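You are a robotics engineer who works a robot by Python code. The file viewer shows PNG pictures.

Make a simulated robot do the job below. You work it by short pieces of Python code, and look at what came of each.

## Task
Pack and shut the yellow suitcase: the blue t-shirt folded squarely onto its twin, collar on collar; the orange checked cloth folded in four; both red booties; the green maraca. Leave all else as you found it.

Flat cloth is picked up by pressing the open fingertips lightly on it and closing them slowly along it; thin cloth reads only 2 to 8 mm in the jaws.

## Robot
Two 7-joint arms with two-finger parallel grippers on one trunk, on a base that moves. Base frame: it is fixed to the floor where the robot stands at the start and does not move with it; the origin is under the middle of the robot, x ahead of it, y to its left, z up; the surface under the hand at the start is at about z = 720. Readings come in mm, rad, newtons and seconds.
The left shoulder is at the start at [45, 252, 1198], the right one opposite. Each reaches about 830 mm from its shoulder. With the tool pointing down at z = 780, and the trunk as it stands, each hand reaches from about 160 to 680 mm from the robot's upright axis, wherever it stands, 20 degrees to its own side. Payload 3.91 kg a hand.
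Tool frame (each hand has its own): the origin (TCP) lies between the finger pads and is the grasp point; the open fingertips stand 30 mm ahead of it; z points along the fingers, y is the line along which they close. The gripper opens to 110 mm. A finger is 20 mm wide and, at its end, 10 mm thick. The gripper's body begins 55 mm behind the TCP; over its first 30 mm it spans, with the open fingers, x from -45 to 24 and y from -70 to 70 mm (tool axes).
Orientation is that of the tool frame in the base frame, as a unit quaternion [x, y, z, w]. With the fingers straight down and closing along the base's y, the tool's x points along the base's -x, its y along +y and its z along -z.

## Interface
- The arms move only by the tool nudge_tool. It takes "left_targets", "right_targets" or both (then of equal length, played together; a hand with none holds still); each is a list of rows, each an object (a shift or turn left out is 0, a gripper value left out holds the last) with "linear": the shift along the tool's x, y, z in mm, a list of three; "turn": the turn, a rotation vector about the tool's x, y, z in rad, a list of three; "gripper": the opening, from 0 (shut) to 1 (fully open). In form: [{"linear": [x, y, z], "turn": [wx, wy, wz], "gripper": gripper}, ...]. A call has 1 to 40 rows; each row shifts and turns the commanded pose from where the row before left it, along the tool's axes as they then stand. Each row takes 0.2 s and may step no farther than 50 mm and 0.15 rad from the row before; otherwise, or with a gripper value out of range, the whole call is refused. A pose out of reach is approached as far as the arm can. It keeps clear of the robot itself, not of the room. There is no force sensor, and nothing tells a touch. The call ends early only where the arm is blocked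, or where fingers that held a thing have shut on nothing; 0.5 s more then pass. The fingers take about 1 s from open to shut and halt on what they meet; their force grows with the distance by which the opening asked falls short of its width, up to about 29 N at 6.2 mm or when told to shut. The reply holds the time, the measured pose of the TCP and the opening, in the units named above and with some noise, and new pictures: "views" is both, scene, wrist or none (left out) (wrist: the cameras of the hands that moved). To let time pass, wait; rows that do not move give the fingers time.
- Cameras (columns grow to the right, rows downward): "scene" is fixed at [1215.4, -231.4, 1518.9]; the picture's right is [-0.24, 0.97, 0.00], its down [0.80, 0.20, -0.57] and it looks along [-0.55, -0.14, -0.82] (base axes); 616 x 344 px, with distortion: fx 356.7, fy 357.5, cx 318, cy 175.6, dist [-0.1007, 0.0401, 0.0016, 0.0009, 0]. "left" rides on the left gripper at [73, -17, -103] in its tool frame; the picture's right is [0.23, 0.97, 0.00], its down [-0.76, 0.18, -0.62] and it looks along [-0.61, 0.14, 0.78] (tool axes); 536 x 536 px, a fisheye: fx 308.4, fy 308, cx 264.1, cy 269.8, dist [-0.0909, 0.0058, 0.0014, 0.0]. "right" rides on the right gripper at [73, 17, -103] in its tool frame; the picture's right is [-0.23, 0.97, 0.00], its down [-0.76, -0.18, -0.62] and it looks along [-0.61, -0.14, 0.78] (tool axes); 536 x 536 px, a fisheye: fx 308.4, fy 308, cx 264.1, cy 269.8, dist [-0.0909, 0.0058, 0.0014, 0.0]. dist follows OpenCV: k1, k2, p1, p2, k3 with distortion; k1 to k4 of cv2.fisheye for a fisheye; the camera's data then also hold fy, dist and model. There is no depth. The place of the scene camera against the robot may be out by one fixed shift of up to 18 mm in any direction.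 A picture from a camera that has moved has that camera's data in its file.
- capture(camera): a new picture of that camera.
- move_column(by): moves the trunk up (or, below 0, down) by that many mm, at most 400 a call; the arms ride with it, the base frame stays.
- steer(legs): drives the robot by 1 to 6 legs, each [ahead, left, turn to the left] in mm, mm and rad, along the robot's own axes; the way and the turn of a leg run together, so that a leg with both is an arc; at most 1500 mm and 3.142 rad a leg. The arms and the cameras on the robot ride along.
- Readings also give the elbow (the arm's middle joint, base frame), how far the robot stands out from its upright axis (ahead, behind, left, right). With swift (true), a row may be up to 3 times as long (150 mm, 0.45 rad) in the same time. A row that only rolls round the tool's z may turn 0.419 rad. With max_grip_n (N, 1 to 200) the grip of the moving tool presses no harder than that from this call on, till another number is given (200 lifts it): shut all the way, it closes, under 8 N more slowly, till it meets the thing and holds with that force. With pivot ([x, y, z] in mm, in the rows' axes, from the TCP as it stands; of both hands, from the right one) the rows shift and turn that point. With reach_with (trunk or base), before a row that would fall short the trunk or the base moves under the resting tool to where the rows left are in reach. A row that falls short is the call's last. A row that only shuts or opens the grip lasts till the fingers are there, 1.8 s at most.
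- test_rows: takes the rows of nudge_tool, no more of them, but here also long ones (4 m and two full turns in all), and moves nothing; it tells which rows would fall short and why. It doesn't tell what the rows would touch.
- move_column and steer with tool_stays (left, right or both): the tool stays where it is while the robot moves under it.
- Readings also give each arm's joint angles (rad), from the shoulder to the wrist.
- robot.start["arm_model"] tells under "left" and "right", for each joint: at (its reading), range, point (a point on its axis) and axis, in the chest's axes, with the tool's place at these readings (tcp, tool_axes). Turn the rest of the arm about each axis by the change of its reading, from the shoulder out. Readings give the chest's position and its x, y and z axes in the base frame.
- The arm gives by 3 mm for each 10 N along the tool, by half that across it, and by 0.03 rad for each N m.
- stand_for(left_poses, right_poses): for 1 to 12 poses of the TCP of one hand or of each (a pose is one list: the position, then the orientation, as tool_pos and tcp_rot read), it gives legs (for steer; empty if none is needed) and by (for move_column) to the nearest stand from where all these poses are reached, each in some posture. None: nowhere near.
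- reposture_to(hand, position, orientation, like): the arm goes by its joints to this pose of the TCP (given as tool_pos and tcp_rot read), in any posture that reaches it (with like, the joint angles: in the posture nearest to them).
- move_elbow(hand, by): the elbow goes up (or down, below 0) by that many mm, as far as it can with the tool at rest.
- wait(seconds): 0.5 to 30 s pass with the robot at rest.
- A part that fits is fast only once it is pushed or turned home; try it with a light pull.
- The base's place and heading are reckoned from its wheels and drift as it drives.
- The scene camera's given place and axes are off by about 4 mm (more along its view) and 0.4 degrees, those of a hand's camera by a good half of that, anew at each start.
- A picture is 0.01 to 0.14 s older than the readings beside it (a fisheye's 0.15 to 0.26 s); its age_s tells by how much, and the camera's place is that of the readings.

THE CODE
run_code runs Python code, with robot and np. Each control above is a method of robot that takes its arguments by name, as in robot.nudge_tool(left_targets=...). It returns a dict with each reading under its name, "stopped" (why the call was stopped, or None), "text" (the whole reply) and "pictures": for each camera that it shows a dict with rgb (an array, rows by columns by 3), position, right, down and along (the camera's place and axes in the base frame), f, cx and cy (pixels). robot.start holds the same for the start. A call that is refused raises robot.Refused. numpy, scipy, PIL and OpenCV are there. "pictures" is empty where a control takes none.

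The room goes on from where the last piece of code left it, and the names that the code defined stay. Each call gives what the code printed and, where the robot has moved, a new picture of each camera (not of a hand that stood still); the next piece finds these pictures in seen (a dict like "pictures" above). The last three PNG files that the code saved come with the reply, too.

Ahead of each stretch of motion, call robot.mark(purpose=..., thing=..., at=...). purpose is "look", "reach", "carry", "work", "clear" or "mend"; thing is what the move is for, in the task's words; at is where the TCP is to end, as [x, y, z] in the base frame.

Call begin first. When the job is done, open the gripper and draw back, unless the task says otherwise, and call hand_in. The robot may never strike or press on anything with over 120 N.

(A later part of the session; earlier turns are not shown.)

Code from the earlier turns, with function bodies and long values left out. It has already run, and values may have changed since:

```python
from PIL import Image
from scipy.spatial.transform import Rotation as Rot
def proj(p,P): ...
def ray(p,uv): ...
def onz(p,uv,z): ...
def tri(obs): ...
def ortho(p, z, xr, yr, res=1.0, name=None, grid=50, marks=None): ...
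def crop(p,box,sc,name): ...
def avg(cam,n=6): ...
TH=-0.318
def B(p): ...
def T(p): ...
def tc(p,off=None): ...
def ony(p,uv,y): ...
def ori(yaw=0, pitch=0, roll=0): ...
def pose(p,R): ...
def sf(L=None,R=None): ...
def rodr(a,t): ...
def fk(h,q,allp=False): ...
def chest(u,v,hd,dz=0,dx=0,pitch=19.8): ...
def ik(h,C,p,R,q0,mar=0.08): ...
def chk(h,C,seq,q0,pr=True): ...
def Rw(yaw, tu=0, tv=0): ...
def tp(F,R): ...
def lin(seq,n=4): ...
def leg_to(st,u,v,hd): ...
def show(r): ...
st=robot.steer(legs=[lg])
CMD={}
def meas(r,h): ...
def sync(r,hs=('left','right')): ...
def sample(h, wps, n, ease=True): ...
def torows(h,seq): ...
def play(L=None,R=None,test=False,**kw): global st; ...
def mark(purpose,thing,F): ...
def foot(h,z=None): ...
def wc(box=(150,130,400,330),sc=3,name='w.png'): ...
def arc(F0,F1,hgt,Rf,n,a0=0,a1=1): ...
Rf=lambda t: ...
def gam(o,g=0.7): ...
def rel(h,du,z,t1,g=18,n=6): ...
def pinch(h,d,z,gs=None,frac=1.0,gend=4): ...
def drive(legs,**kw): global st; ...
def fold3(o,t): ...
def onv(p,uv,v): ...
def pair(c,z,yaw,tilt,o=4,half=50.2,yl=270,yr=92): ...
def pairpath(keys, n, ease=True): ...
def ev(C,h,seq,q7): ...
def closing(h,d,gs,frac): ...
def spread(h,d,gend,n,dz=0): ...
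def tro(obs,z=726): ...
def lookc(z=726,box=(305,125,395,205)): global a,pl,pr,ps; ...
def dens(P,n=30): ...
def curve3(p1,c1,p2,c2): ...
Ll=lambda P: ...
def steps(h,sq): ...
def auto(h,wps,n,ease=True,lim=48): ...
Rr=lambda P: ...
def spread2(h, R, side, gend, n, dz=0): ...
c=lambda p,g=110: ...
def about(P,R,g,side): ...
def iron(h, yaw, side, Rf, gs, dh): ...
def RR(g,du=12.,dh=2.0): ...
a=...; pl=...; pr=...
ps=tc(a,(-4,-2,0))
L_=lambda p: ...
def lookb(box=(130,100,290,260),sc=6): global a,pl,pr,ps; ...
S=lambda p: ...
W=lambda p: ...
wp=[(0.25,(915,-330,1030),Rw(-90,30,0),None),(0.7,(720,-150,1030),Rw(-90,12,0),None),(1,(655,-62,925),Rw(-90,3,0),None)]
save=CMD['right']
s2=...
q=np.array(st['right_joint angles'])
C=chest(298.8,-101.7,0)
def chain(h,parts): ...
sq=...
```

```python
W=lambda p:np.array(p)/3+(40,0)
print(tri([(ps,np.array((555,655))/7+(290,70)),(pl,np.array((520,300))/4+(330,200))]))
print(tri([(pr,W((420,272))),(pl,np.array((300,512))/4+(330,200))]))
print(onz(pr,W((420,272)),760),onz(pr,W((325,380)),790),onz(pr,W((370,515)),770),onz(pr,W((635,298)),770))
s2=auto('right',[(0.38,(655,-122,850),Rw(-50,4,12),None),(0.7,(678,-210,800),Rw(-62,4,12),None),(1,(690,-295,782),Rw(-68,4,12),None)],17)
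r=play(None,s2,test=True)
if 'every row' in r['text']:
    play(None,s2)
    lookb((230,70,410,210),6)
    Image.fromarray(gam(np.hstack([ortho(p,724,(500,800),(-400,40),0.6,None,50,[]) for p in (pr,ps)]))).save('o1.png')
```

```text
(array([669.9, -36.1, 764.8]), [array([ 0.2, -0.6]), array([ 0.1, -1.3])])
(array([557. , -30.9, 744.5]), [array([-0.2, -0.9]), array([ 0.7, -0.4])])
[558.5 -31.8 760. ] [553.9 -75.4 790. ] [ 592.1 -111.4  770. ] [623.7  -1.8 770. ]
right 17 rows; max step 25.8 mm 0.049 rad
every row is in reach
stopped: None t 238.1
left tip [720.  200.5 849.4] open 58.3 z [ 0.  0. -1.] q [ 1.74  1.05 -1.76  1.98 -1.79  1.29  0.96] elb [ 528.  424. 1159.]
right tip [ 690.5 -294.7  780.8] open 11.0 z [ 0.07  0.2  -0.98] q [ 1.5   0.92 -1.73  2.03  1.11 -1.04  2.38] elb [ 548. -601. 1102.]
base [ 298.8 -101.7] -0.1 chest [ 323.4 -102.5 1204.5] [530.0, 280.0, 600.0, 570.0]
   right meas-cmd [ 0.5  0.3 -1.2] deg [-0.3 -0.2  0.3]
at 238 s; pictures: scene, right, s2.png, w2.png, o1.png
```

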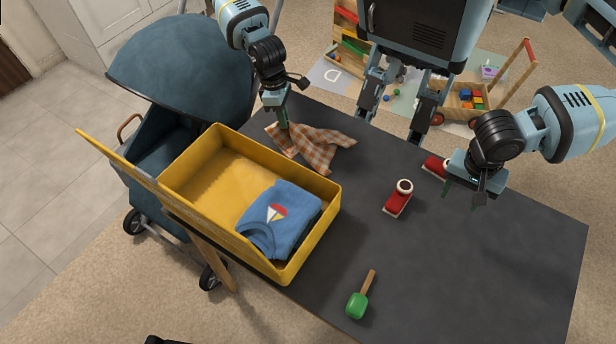

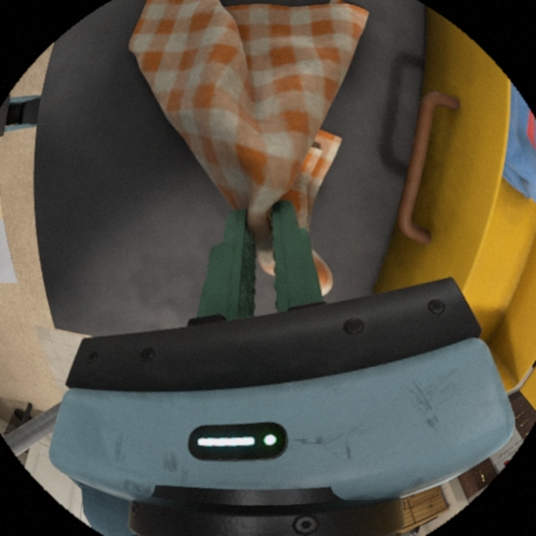

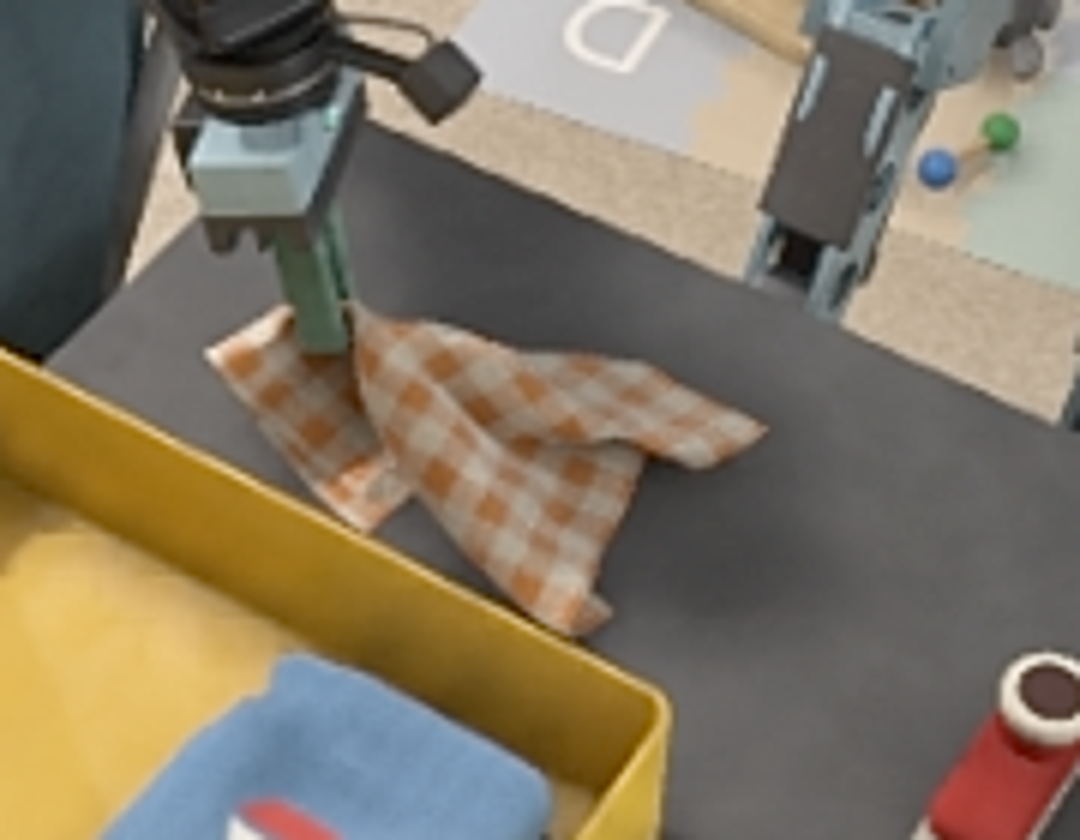

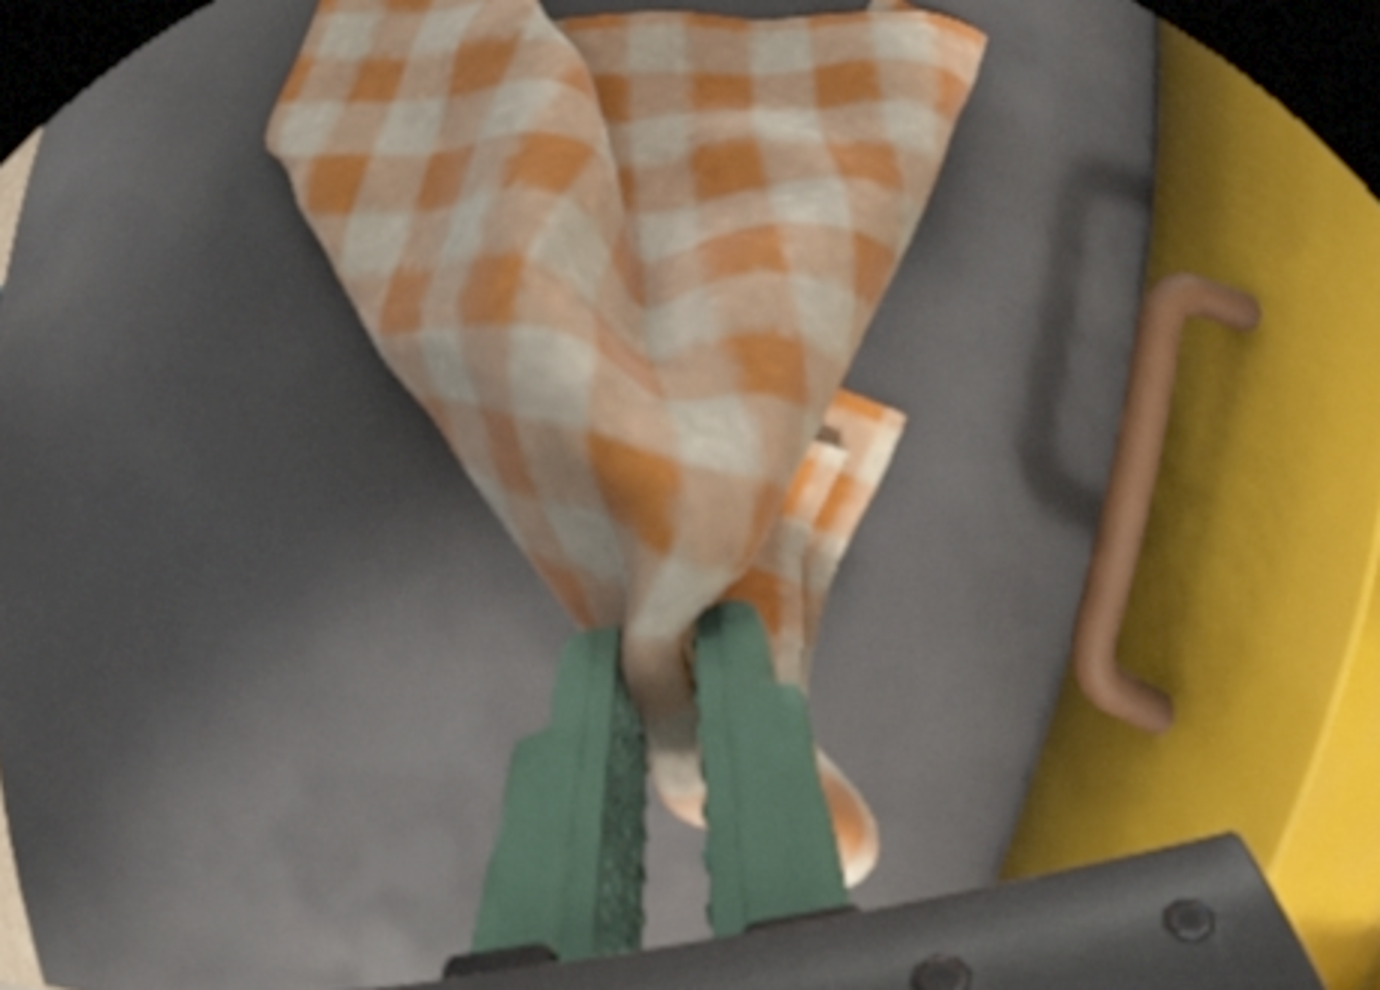

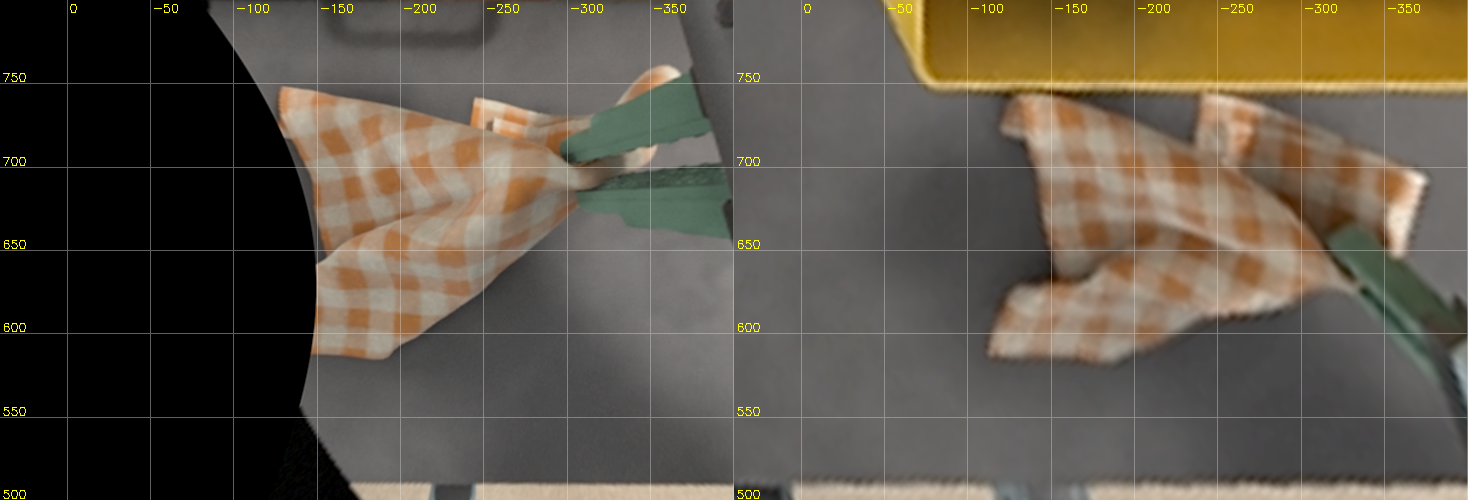

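```python
sl=auto('left',[(0.55,(690,-10,850),Rw(135,0,-5),45),(1,(655,-150,785),Rw(100,0,-12),30)],13)
sr=sample('right',[(1,(690,-298,778),Rw(-76,2,20),None)],len(sl))
r=play(sl,sr,test=True)
if 'every row' in r['text']:
    mark('mend','orange checked cloth',(660,-168,724)); play(sl,sr)
    lookb((230,70,410,210),6)
    Image.fromarray(gam(np.hstack([ortho(p,724,(560,780),(-290,-60),0.35,None,20,foot('left')) for p in (pl,ps)]))).save('o1.png')
```

```text
left 13 rows; max step 35.3 mm 0.142 rad
right 13 rows; max step 0.9 mm 0.020 rad
every row is in reach
stopped: None t 241.2
left tip [ 655.3 -150.1  785.1] open 30.2 z [-0.   -0.21 -0.98] q [ 1.61  0.21 -1.85  1.78 -1.97  1.1   0.27] elb [ 655.  192. 1089.]
right tip [ 691.1 -297.6  777.3] open 11.0 z [ 0.03  0.34 -0.94] q [ 1.45  0.98 -1.69  1.98  1.27 -0.91  2.34] elb [ 531. -614. 1100.]
base [ 298.8 -101.7] -0.1 chest [ 323.6 -102.6 1204.1] [450.0, 280.0, 350.0, 580.0]
   left meas-cmd [ 0.3 -0.1  0.1] deg [-0.1  0.1 -0.1]
   right meas-cmd [ 1.1  0.4 -0.7] deg [-0.3  0.   0.1]
at 241 s; pictures: scene, right, left, s2.png, w2.png, o1.png
```

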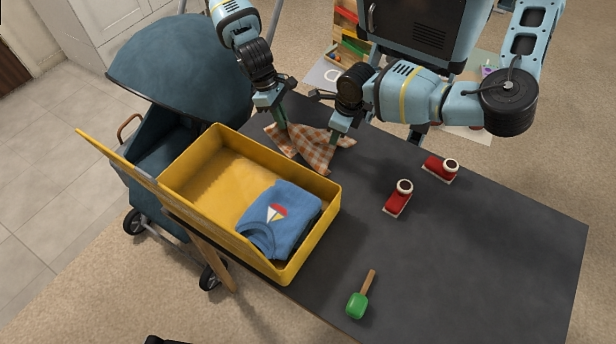

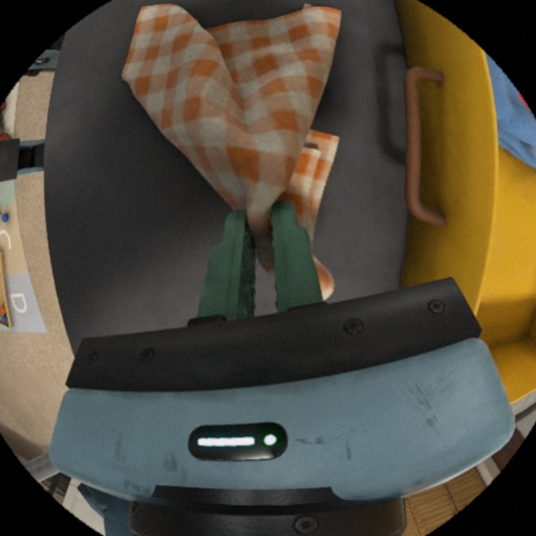

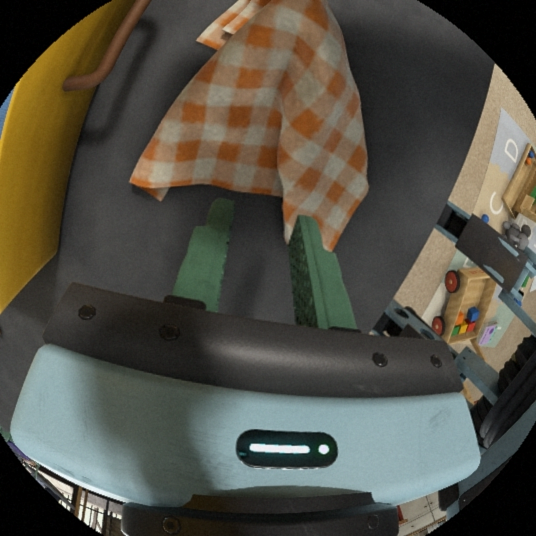

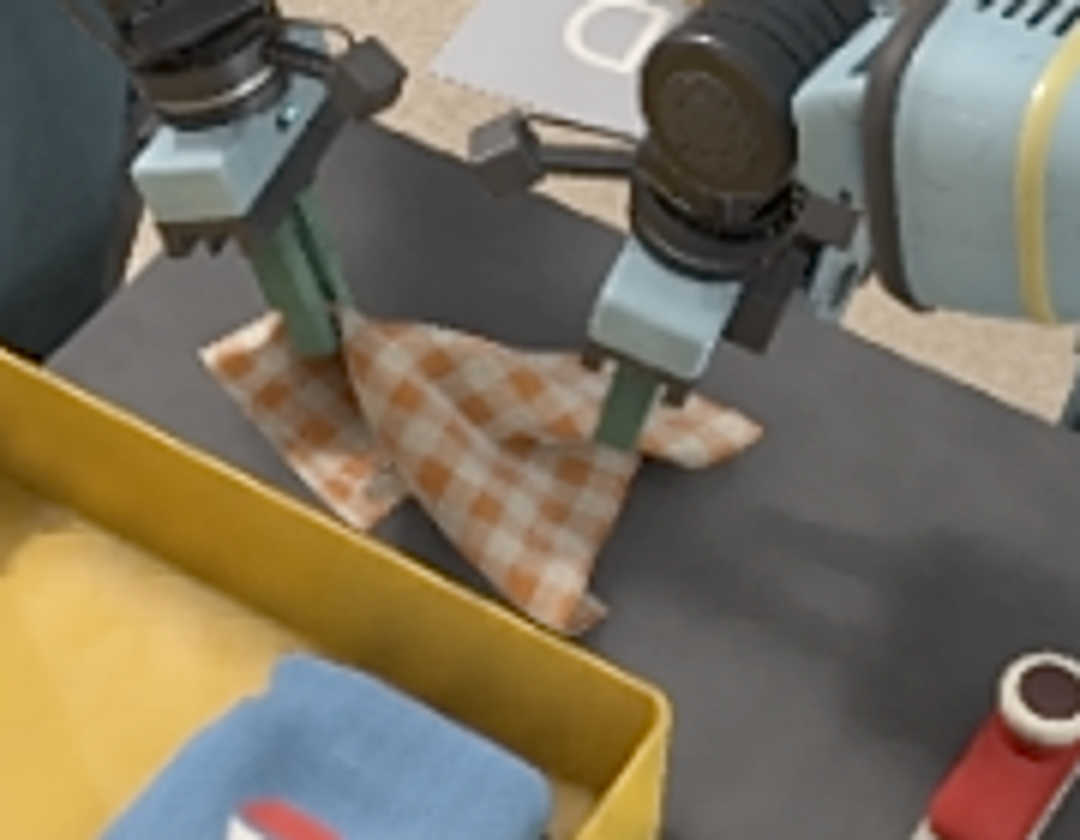

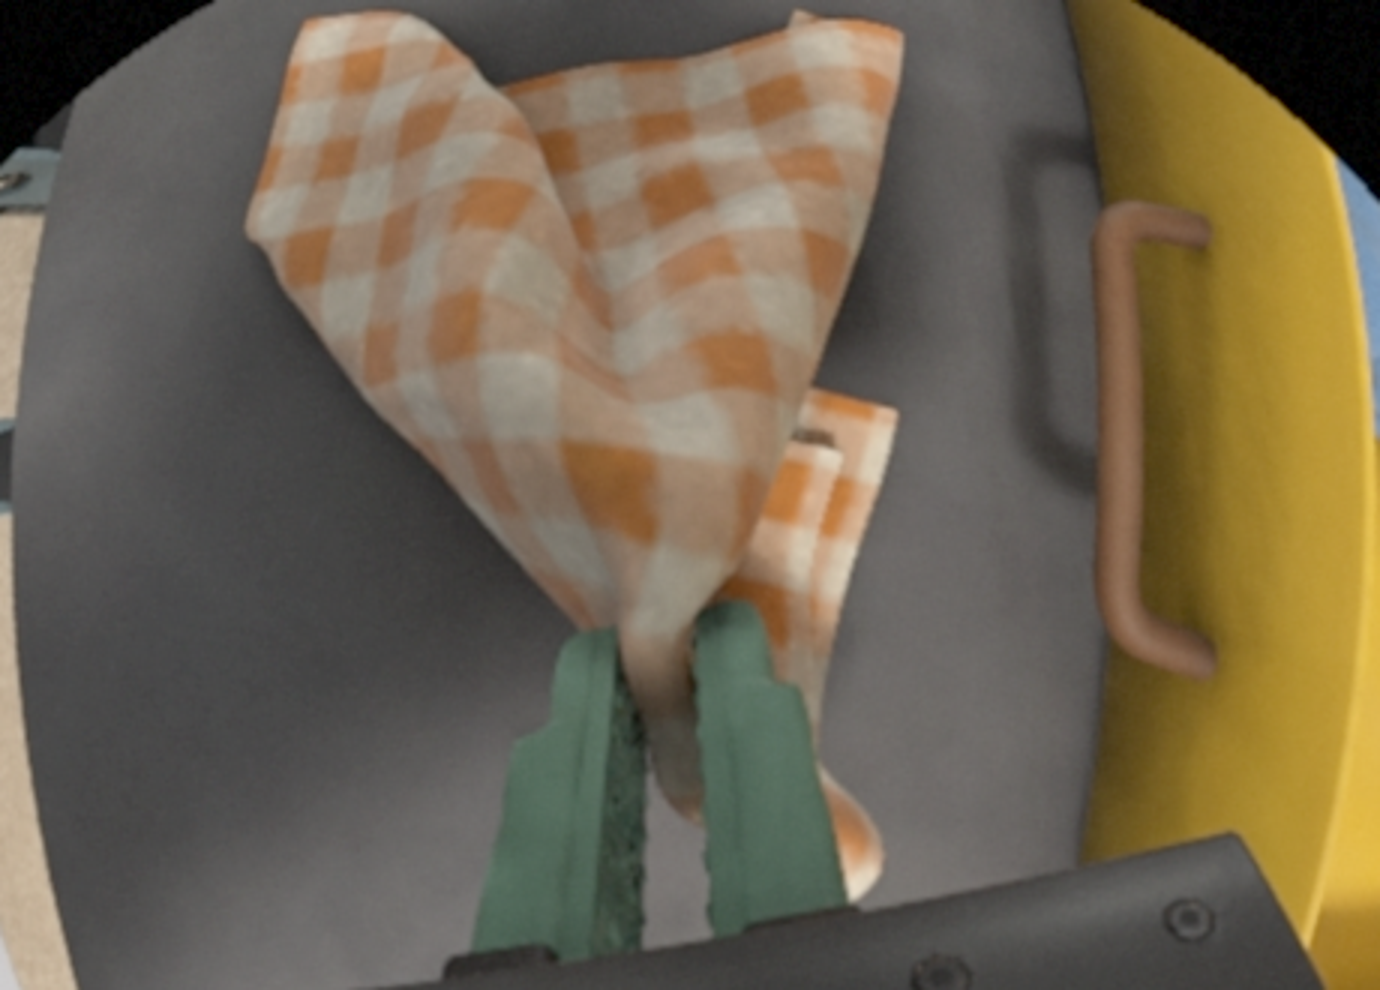

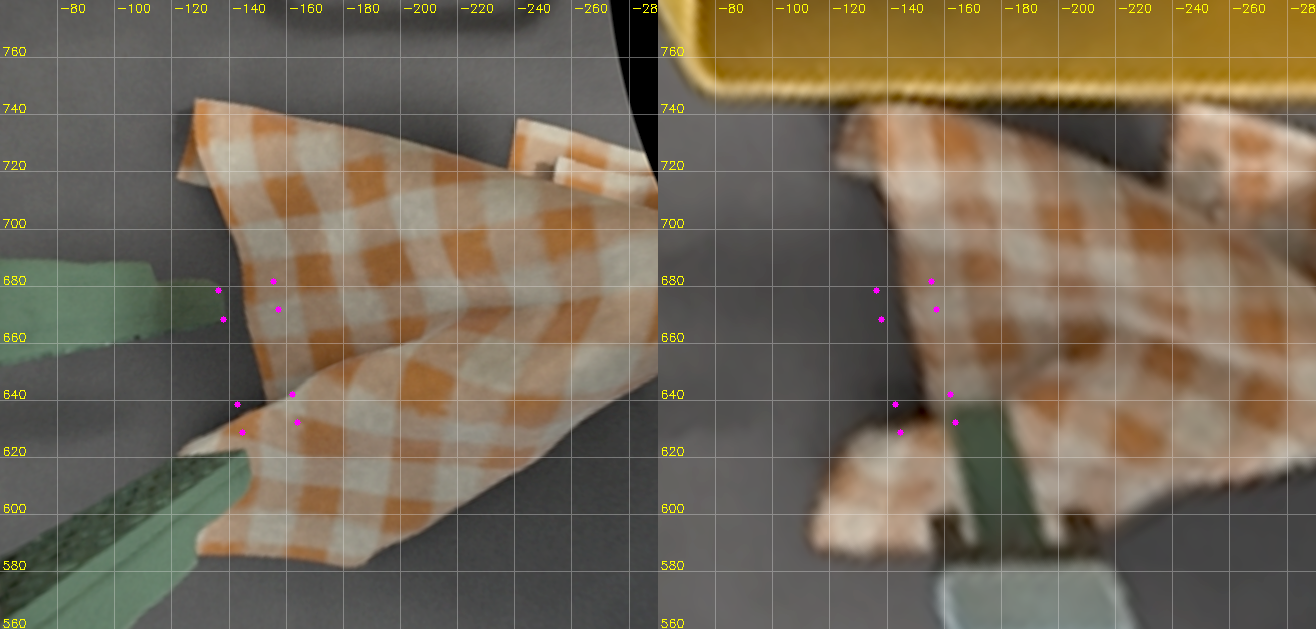

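```python
def campos(F,R,h): return np.array(F)+R@np.array([73,-17 if h=='left' else 17,-133.])
def tilt(yaw,tu,tv,t):
    # extra roll about the tool's x so that the +y finger is raised by t degrees
    R=Rw(yaw,tu,tv); Ra=R@Rot.from_euler('x',t,degrees=True).as_matrix()
    return Ra if Ra[2,1]>R[2,1] or t==0 else R@Rot.from_euler('x',-t,degrees=True).as_matrix() if t>0 else Ra
def RT(yaw,tv,dh,g):
    R=Rw(yaw,0,tv); y=R[:,1].copy(); t=np.arcsin(dh/(g+10))-np.arcsin(y[2])
    ax=np.cross(y,[0,0,1.]); ax/=np.linalg.norm(ax)
    return Rot.from_rotvec(ax*t).as_matrix()@R
R=RT(100,-5,3.5,18); print(R[:,1]); PIN=np.array([688.5,-160,720.3])
print(campos(about(PIN,R,18,-1),R,'left'),campos(CMD['right'][0],CMD['right'][1],'right'))
sl=auto('left',[(0.55,about(PIN+[0,0,25],R,18,-1),R,18),(1,about(PIN,R,18,-1),R,18)],7)
prev=None
for gi in [18,24,30,36,42,48,48]:
    R=RT(100,-5,4,gi); sl.append((about(PIN,R,gi,-1),R,prev)); prev=gi
r=play(sl,None,test=True)
def lookl(box=(560,780,-290,-60),z=724):
    lookb((230,70,410,210),6)
    Image.fromarray(gam(np.hstack([ortho(p,z,box[:2],box[2:],0.35,None,20,foot('left')) for p in (pl,pr)]))).save('o1.png')
if 'every row' in r['text']:
    play(sl,None); lookl()
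```

```text
[-1.  -0.2  0.1]
[ 719.1 -216.9  857.6] [ 683.6 -273.1  928.5]
left 14 rows; max step 14.3 mm 0.047 rad
every row is in reach
stopped: None t 244.1
Traceback (most recent call last):
  File "code116", line 22, in <module>
    play(sl,None); lookl()
    ~~~~^^^^^^^^^
  File "code12", line 45, in play
    show(r)
    ~~~~^^^
  File "code10", line 14, in show
    R=RT.T@Rot.from_quat(r[h+'_tcp_rot']).as_matrix(); p=T(r[h+'_tool_pos'])
      ^^^^
AttributeError: 'function' object has no attribute 'T'
at 244 s; pictures: scene, left
```

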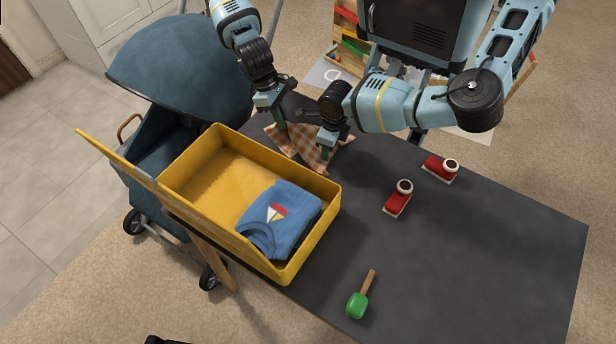

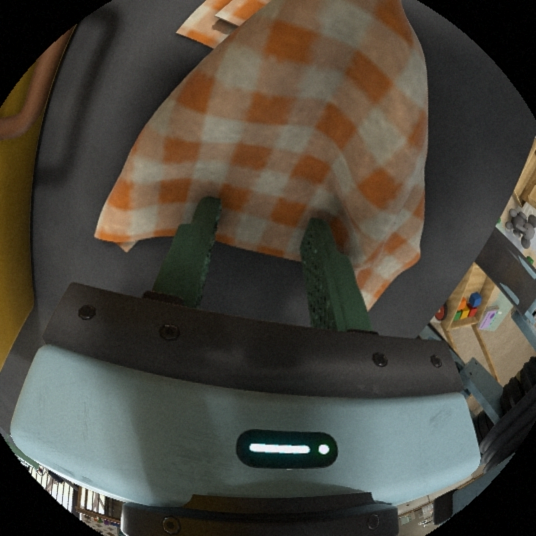

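```python
Rlev=RT
RT=Rot.from_euler('z',TH).as_matrix()
show(st)
for h in CMD: print(h,meas(st,h)[0]-CMD[h][0],CMD[h][2])
lookl()
```

```text
stopped: None t 244.1
left tip [ 661.5 -165.2  724. ] open 48.1 z [-0.05 -0.1  -0.99] q [ 1.52  0.06 -1.9   1.5  -1.92  1.12  0.16] elb [ 646.  141. 1059.]
right tip [ 690.6 -297.6  776.7] open 11.0 z [ 0.03  0.34 -0.94] q [ 1.45  0.98 -1.69  1.98  1.27 -0.91  2.34] elb [ 531. -614. 1099.]
base [ 298.8 -101.7] -0.1 chest [ 323.4 -102.6 1204.1] [450.0, 280.0, 320.0, 580.0]
left [ 1.5 -0.2  1.7] 48
right [ 0.6  0.4 -1.3] 0
at 244 s; pictures: s2.png, w2.png, o1.png
```

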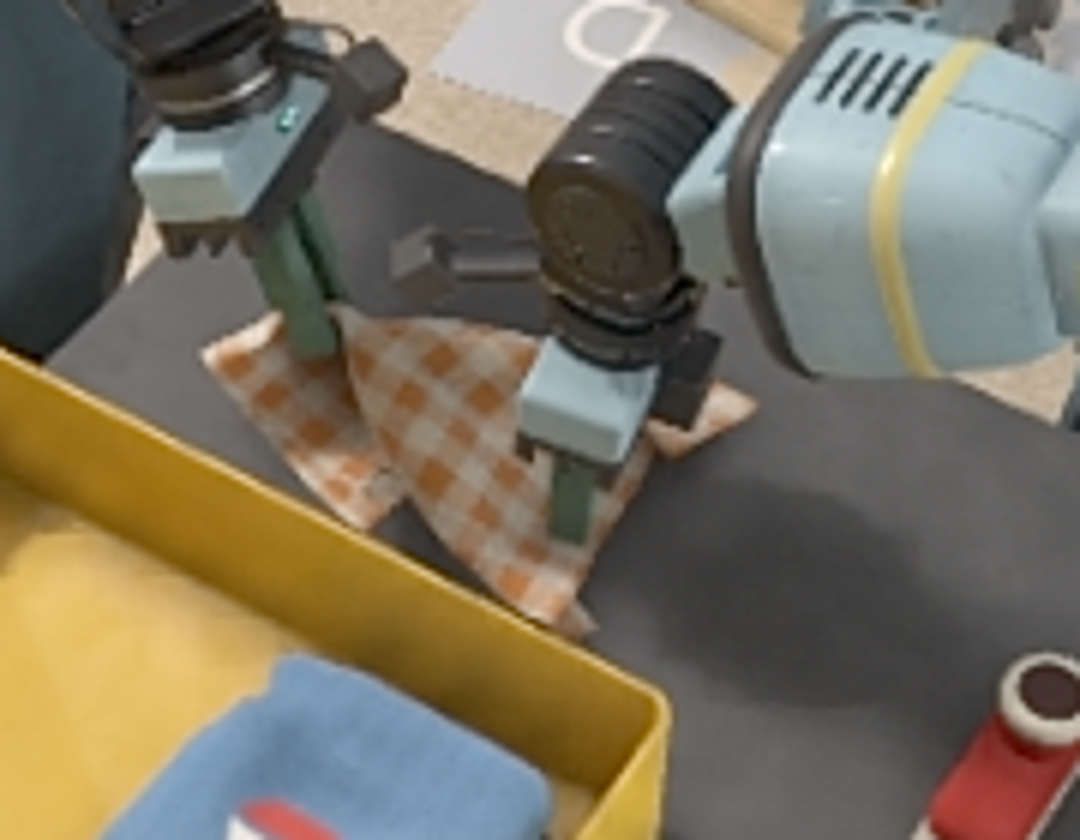

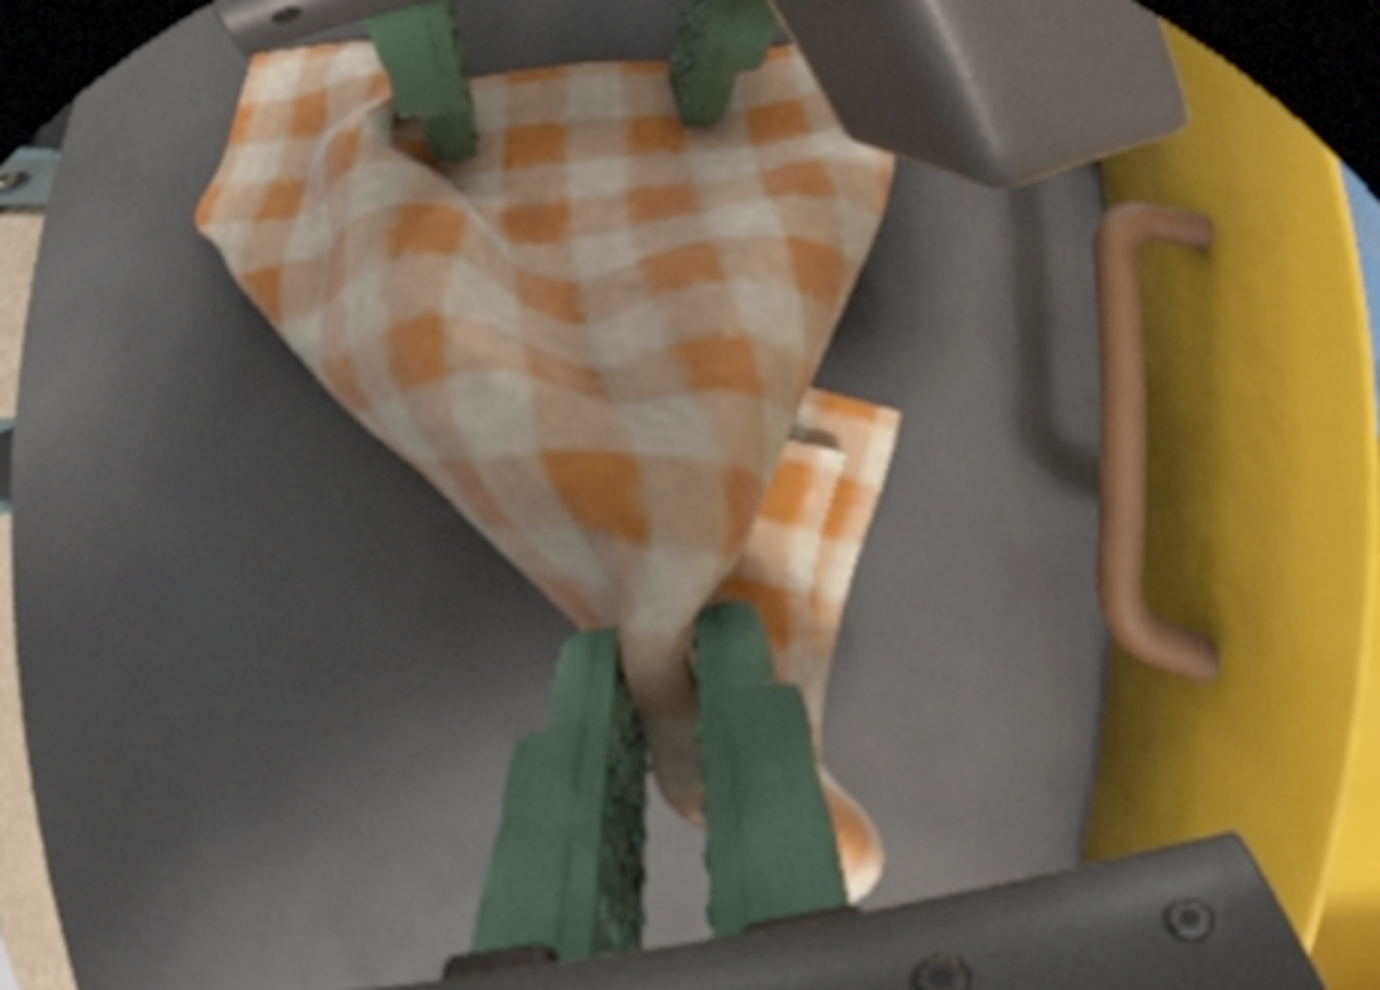

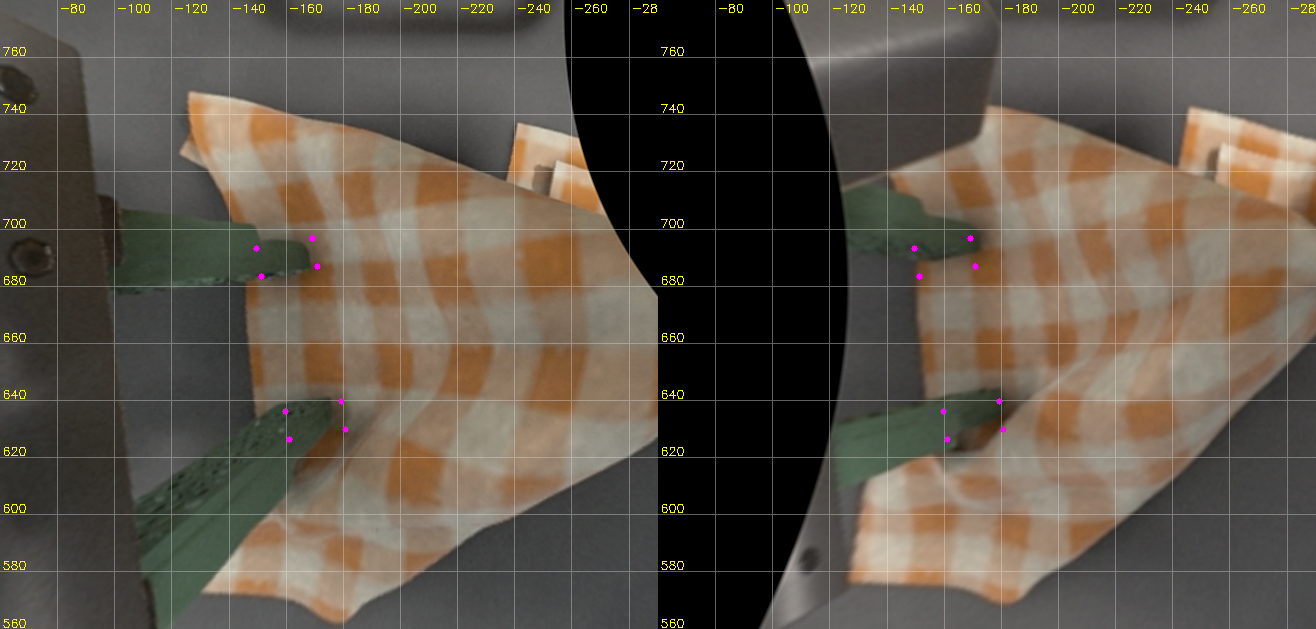

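```python
R=Rlev(100,-5,0,48); F=np.array([660.3,-165,719.8])
sl=[(F+[0,0,1],Rlev(100,-5,1.5,48),None),(F,R,None)]
for gi in [44,40,36,32,28,24,20,16,13,0,0,0]: sl.append((F,R,gi))
sl+=[(F+[0,0,6],R,None),(F+[0,1,14],R,None),(F+[0,4,26],R,None)]
play(sl,None); lookl()
```

```text
stopped: None t 254.6
left tip [ 660.9 -160.9  746. ] open 2.6 z [ 0.01 -0.09 -1.  ] q [ 1.57  0.08 -1.9   1.6  -1.97  1.16  0.25] elb [ 652.  148. 1073.]
right tip [ 690.9 -297.6  777. ] open 11.0 z [ 0.03  0.34 -0.94] q [ 1.45  0.98 -1.69  1.98  1.27 -0.91  2.34] elb [ 531. -614. 1099.]
base [ 298.8 -101.7] -0.1 chest [ 323.5 -102.5 1204.1] [450.0, 280.0, 320.0, 580.0]
   left meas-cmd [0.6 0.1 0.2] deg [-0.2  0.1 -0.3]
at 255 s; pictures: scene, left, s2.png, w2.png, o1.png
```

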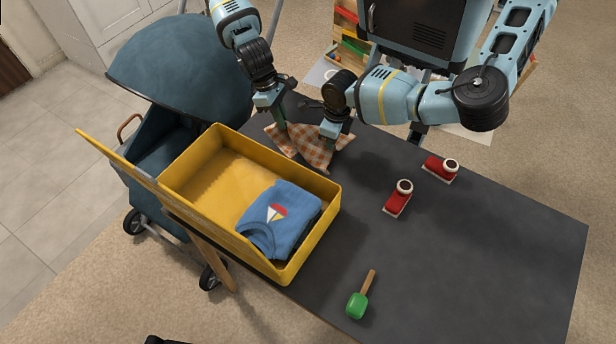

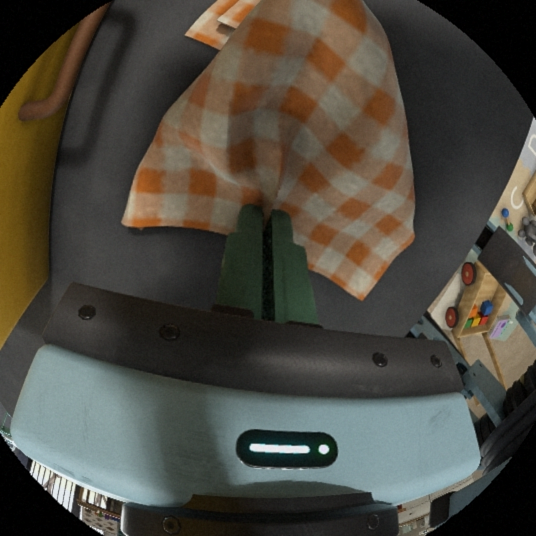

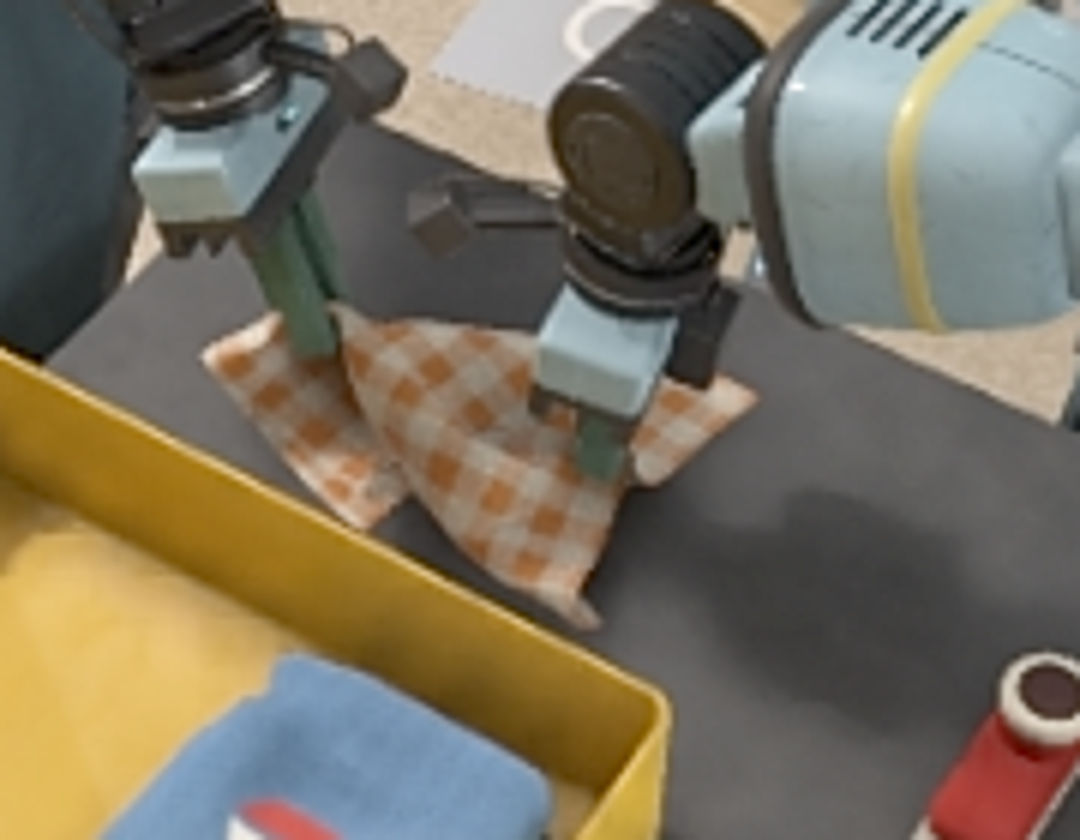

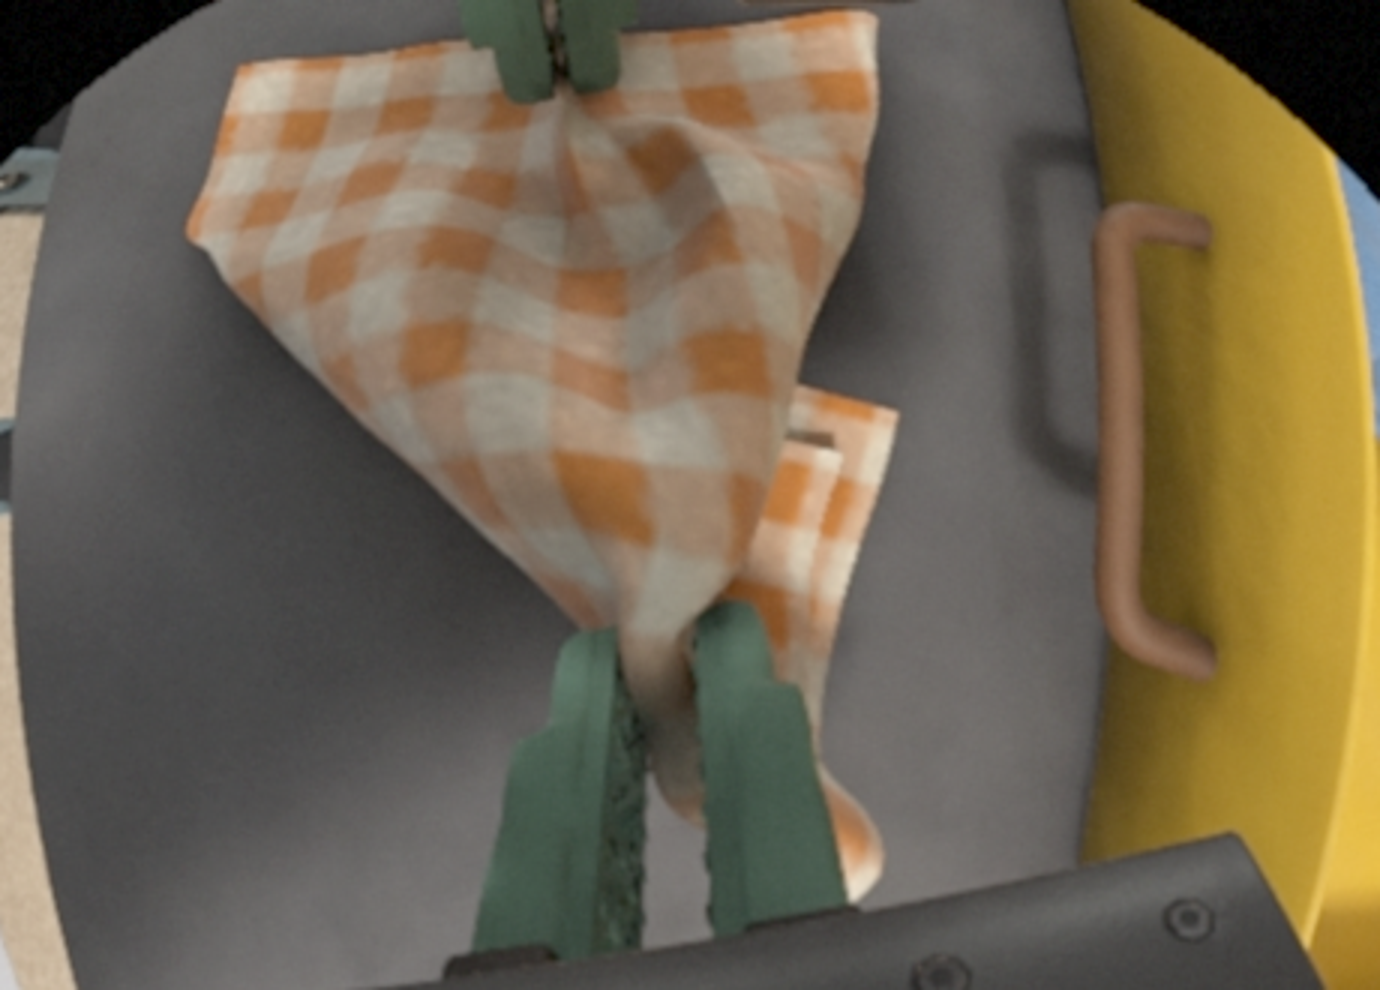

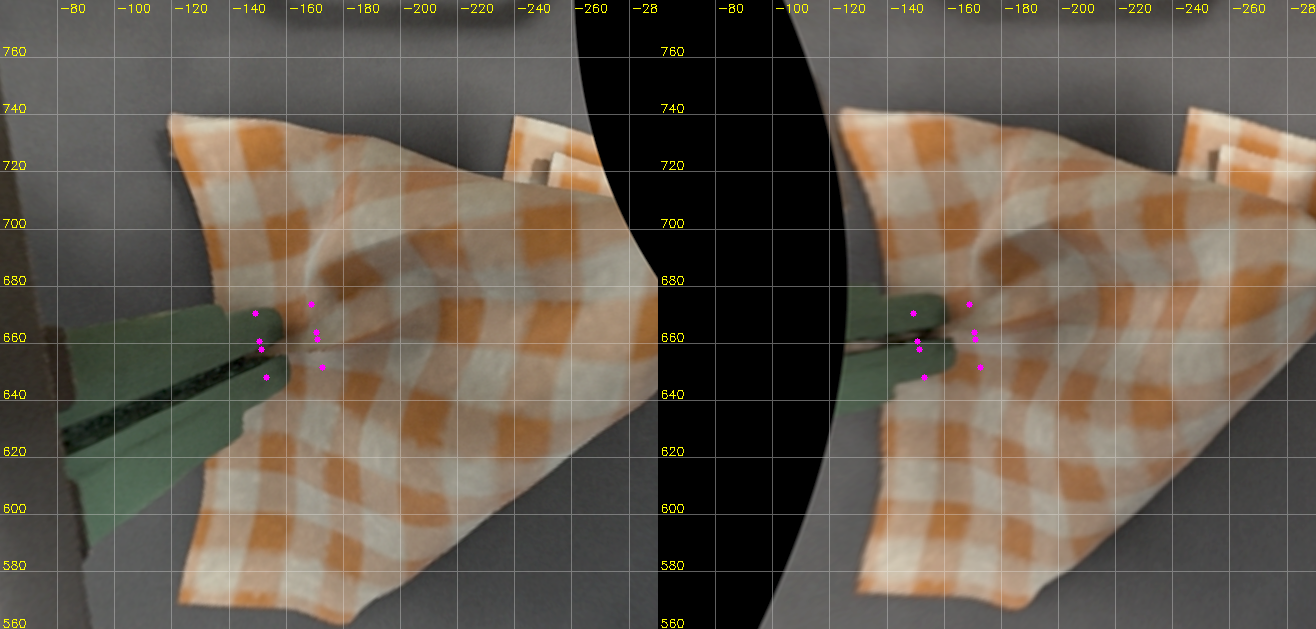

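```python
sl=sample('left',[(0.35,(675,-128,795),Rw(96,4,-14),None),(1,(705,-72,885),Rw(90,12,-14),None)],14)
sr=sample('right',[(0.35,(692,-282,805),Rw(-79,5,20),None),(1,(705,-231,885),Rw(-86,12,16),None)],14)
print([round(float(np.linalg.norm(a_[0]-b_[0]))) for a_,b_ in zip(sl,sr)])
print([round(float(np.linalg.norm(campos(a_[0],a_[1],'left')-campos(b_[0],b_[1],'right')))) for a_,b_ in zip(sl,sr)])
r=play(sl,sr,test=True)
def look3(box=(250,70,400,200),sc=7):
    global a,ps,pr,pl
    a=avg('scene',4); ps=tc(a,(-4,-2,0)); pr=tc(avg('right',3),(0,0,0)); pl=tc(avg('left',3),(0,0,0))
    crop(gam(a['rgb']),box,sc,'s2.png')
    Image.fromarray(gam(np.hstack([pl['rgb'][0:320,60:480],pr['rgb'][0:320,60:480]]))).resize((1680,640),Image.BICUBIC).save('w2.png')
if 'every row' in r['text']:
    mark('mend','orange checked cloth',(705,-150,885)); play(sl,sr); look3()
```

```text
[145, 147, 149, 152, 154, 157, 159, 160, 161, 161, 161, 160, 160, 159]
[72, 74, 78, 84, 91, 94, 94, 94, 94, 92, 91, 89, 87, 86]
left 14 rows; max step 15.5 mm 0.044 rad
right 14 rows; max step 12.8 mm 0.022 rad
every row is in reach
stopped: None t 257.7
left tip [705.6 -71.6 884.9] open 2.6 z [ 0.2  -0.24 -0.95] q [ 1.85  0.49 -1.83  2.08 -2.01  1.12  0.1 ] elb [ 648.  280. 1168.]
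right tip [ 704.9 -230.5  884.2] open 11.0 z [ 0.2   0.27 -0.94] q [ 1.6   0.85 -1.58  2.21  1.09 -1.19  2.88] elb [ 573. -585. 1122.]
base [ 298.8 -101.7] -0.1 chest [ 323.2 -102.5 1204.5] [450.0, 280.0, 450.0, 550.0]
   left meas-cmd [ 0.6  0.4 -0.1] deg [-0.1  0.1 -0.1]
   right meas-cmd [-0.1  0.5 -0.8] deg [-0.1 -0.3  0.1]
at 259 s; pictures: scene, right, left, s2.png, w2.png
```

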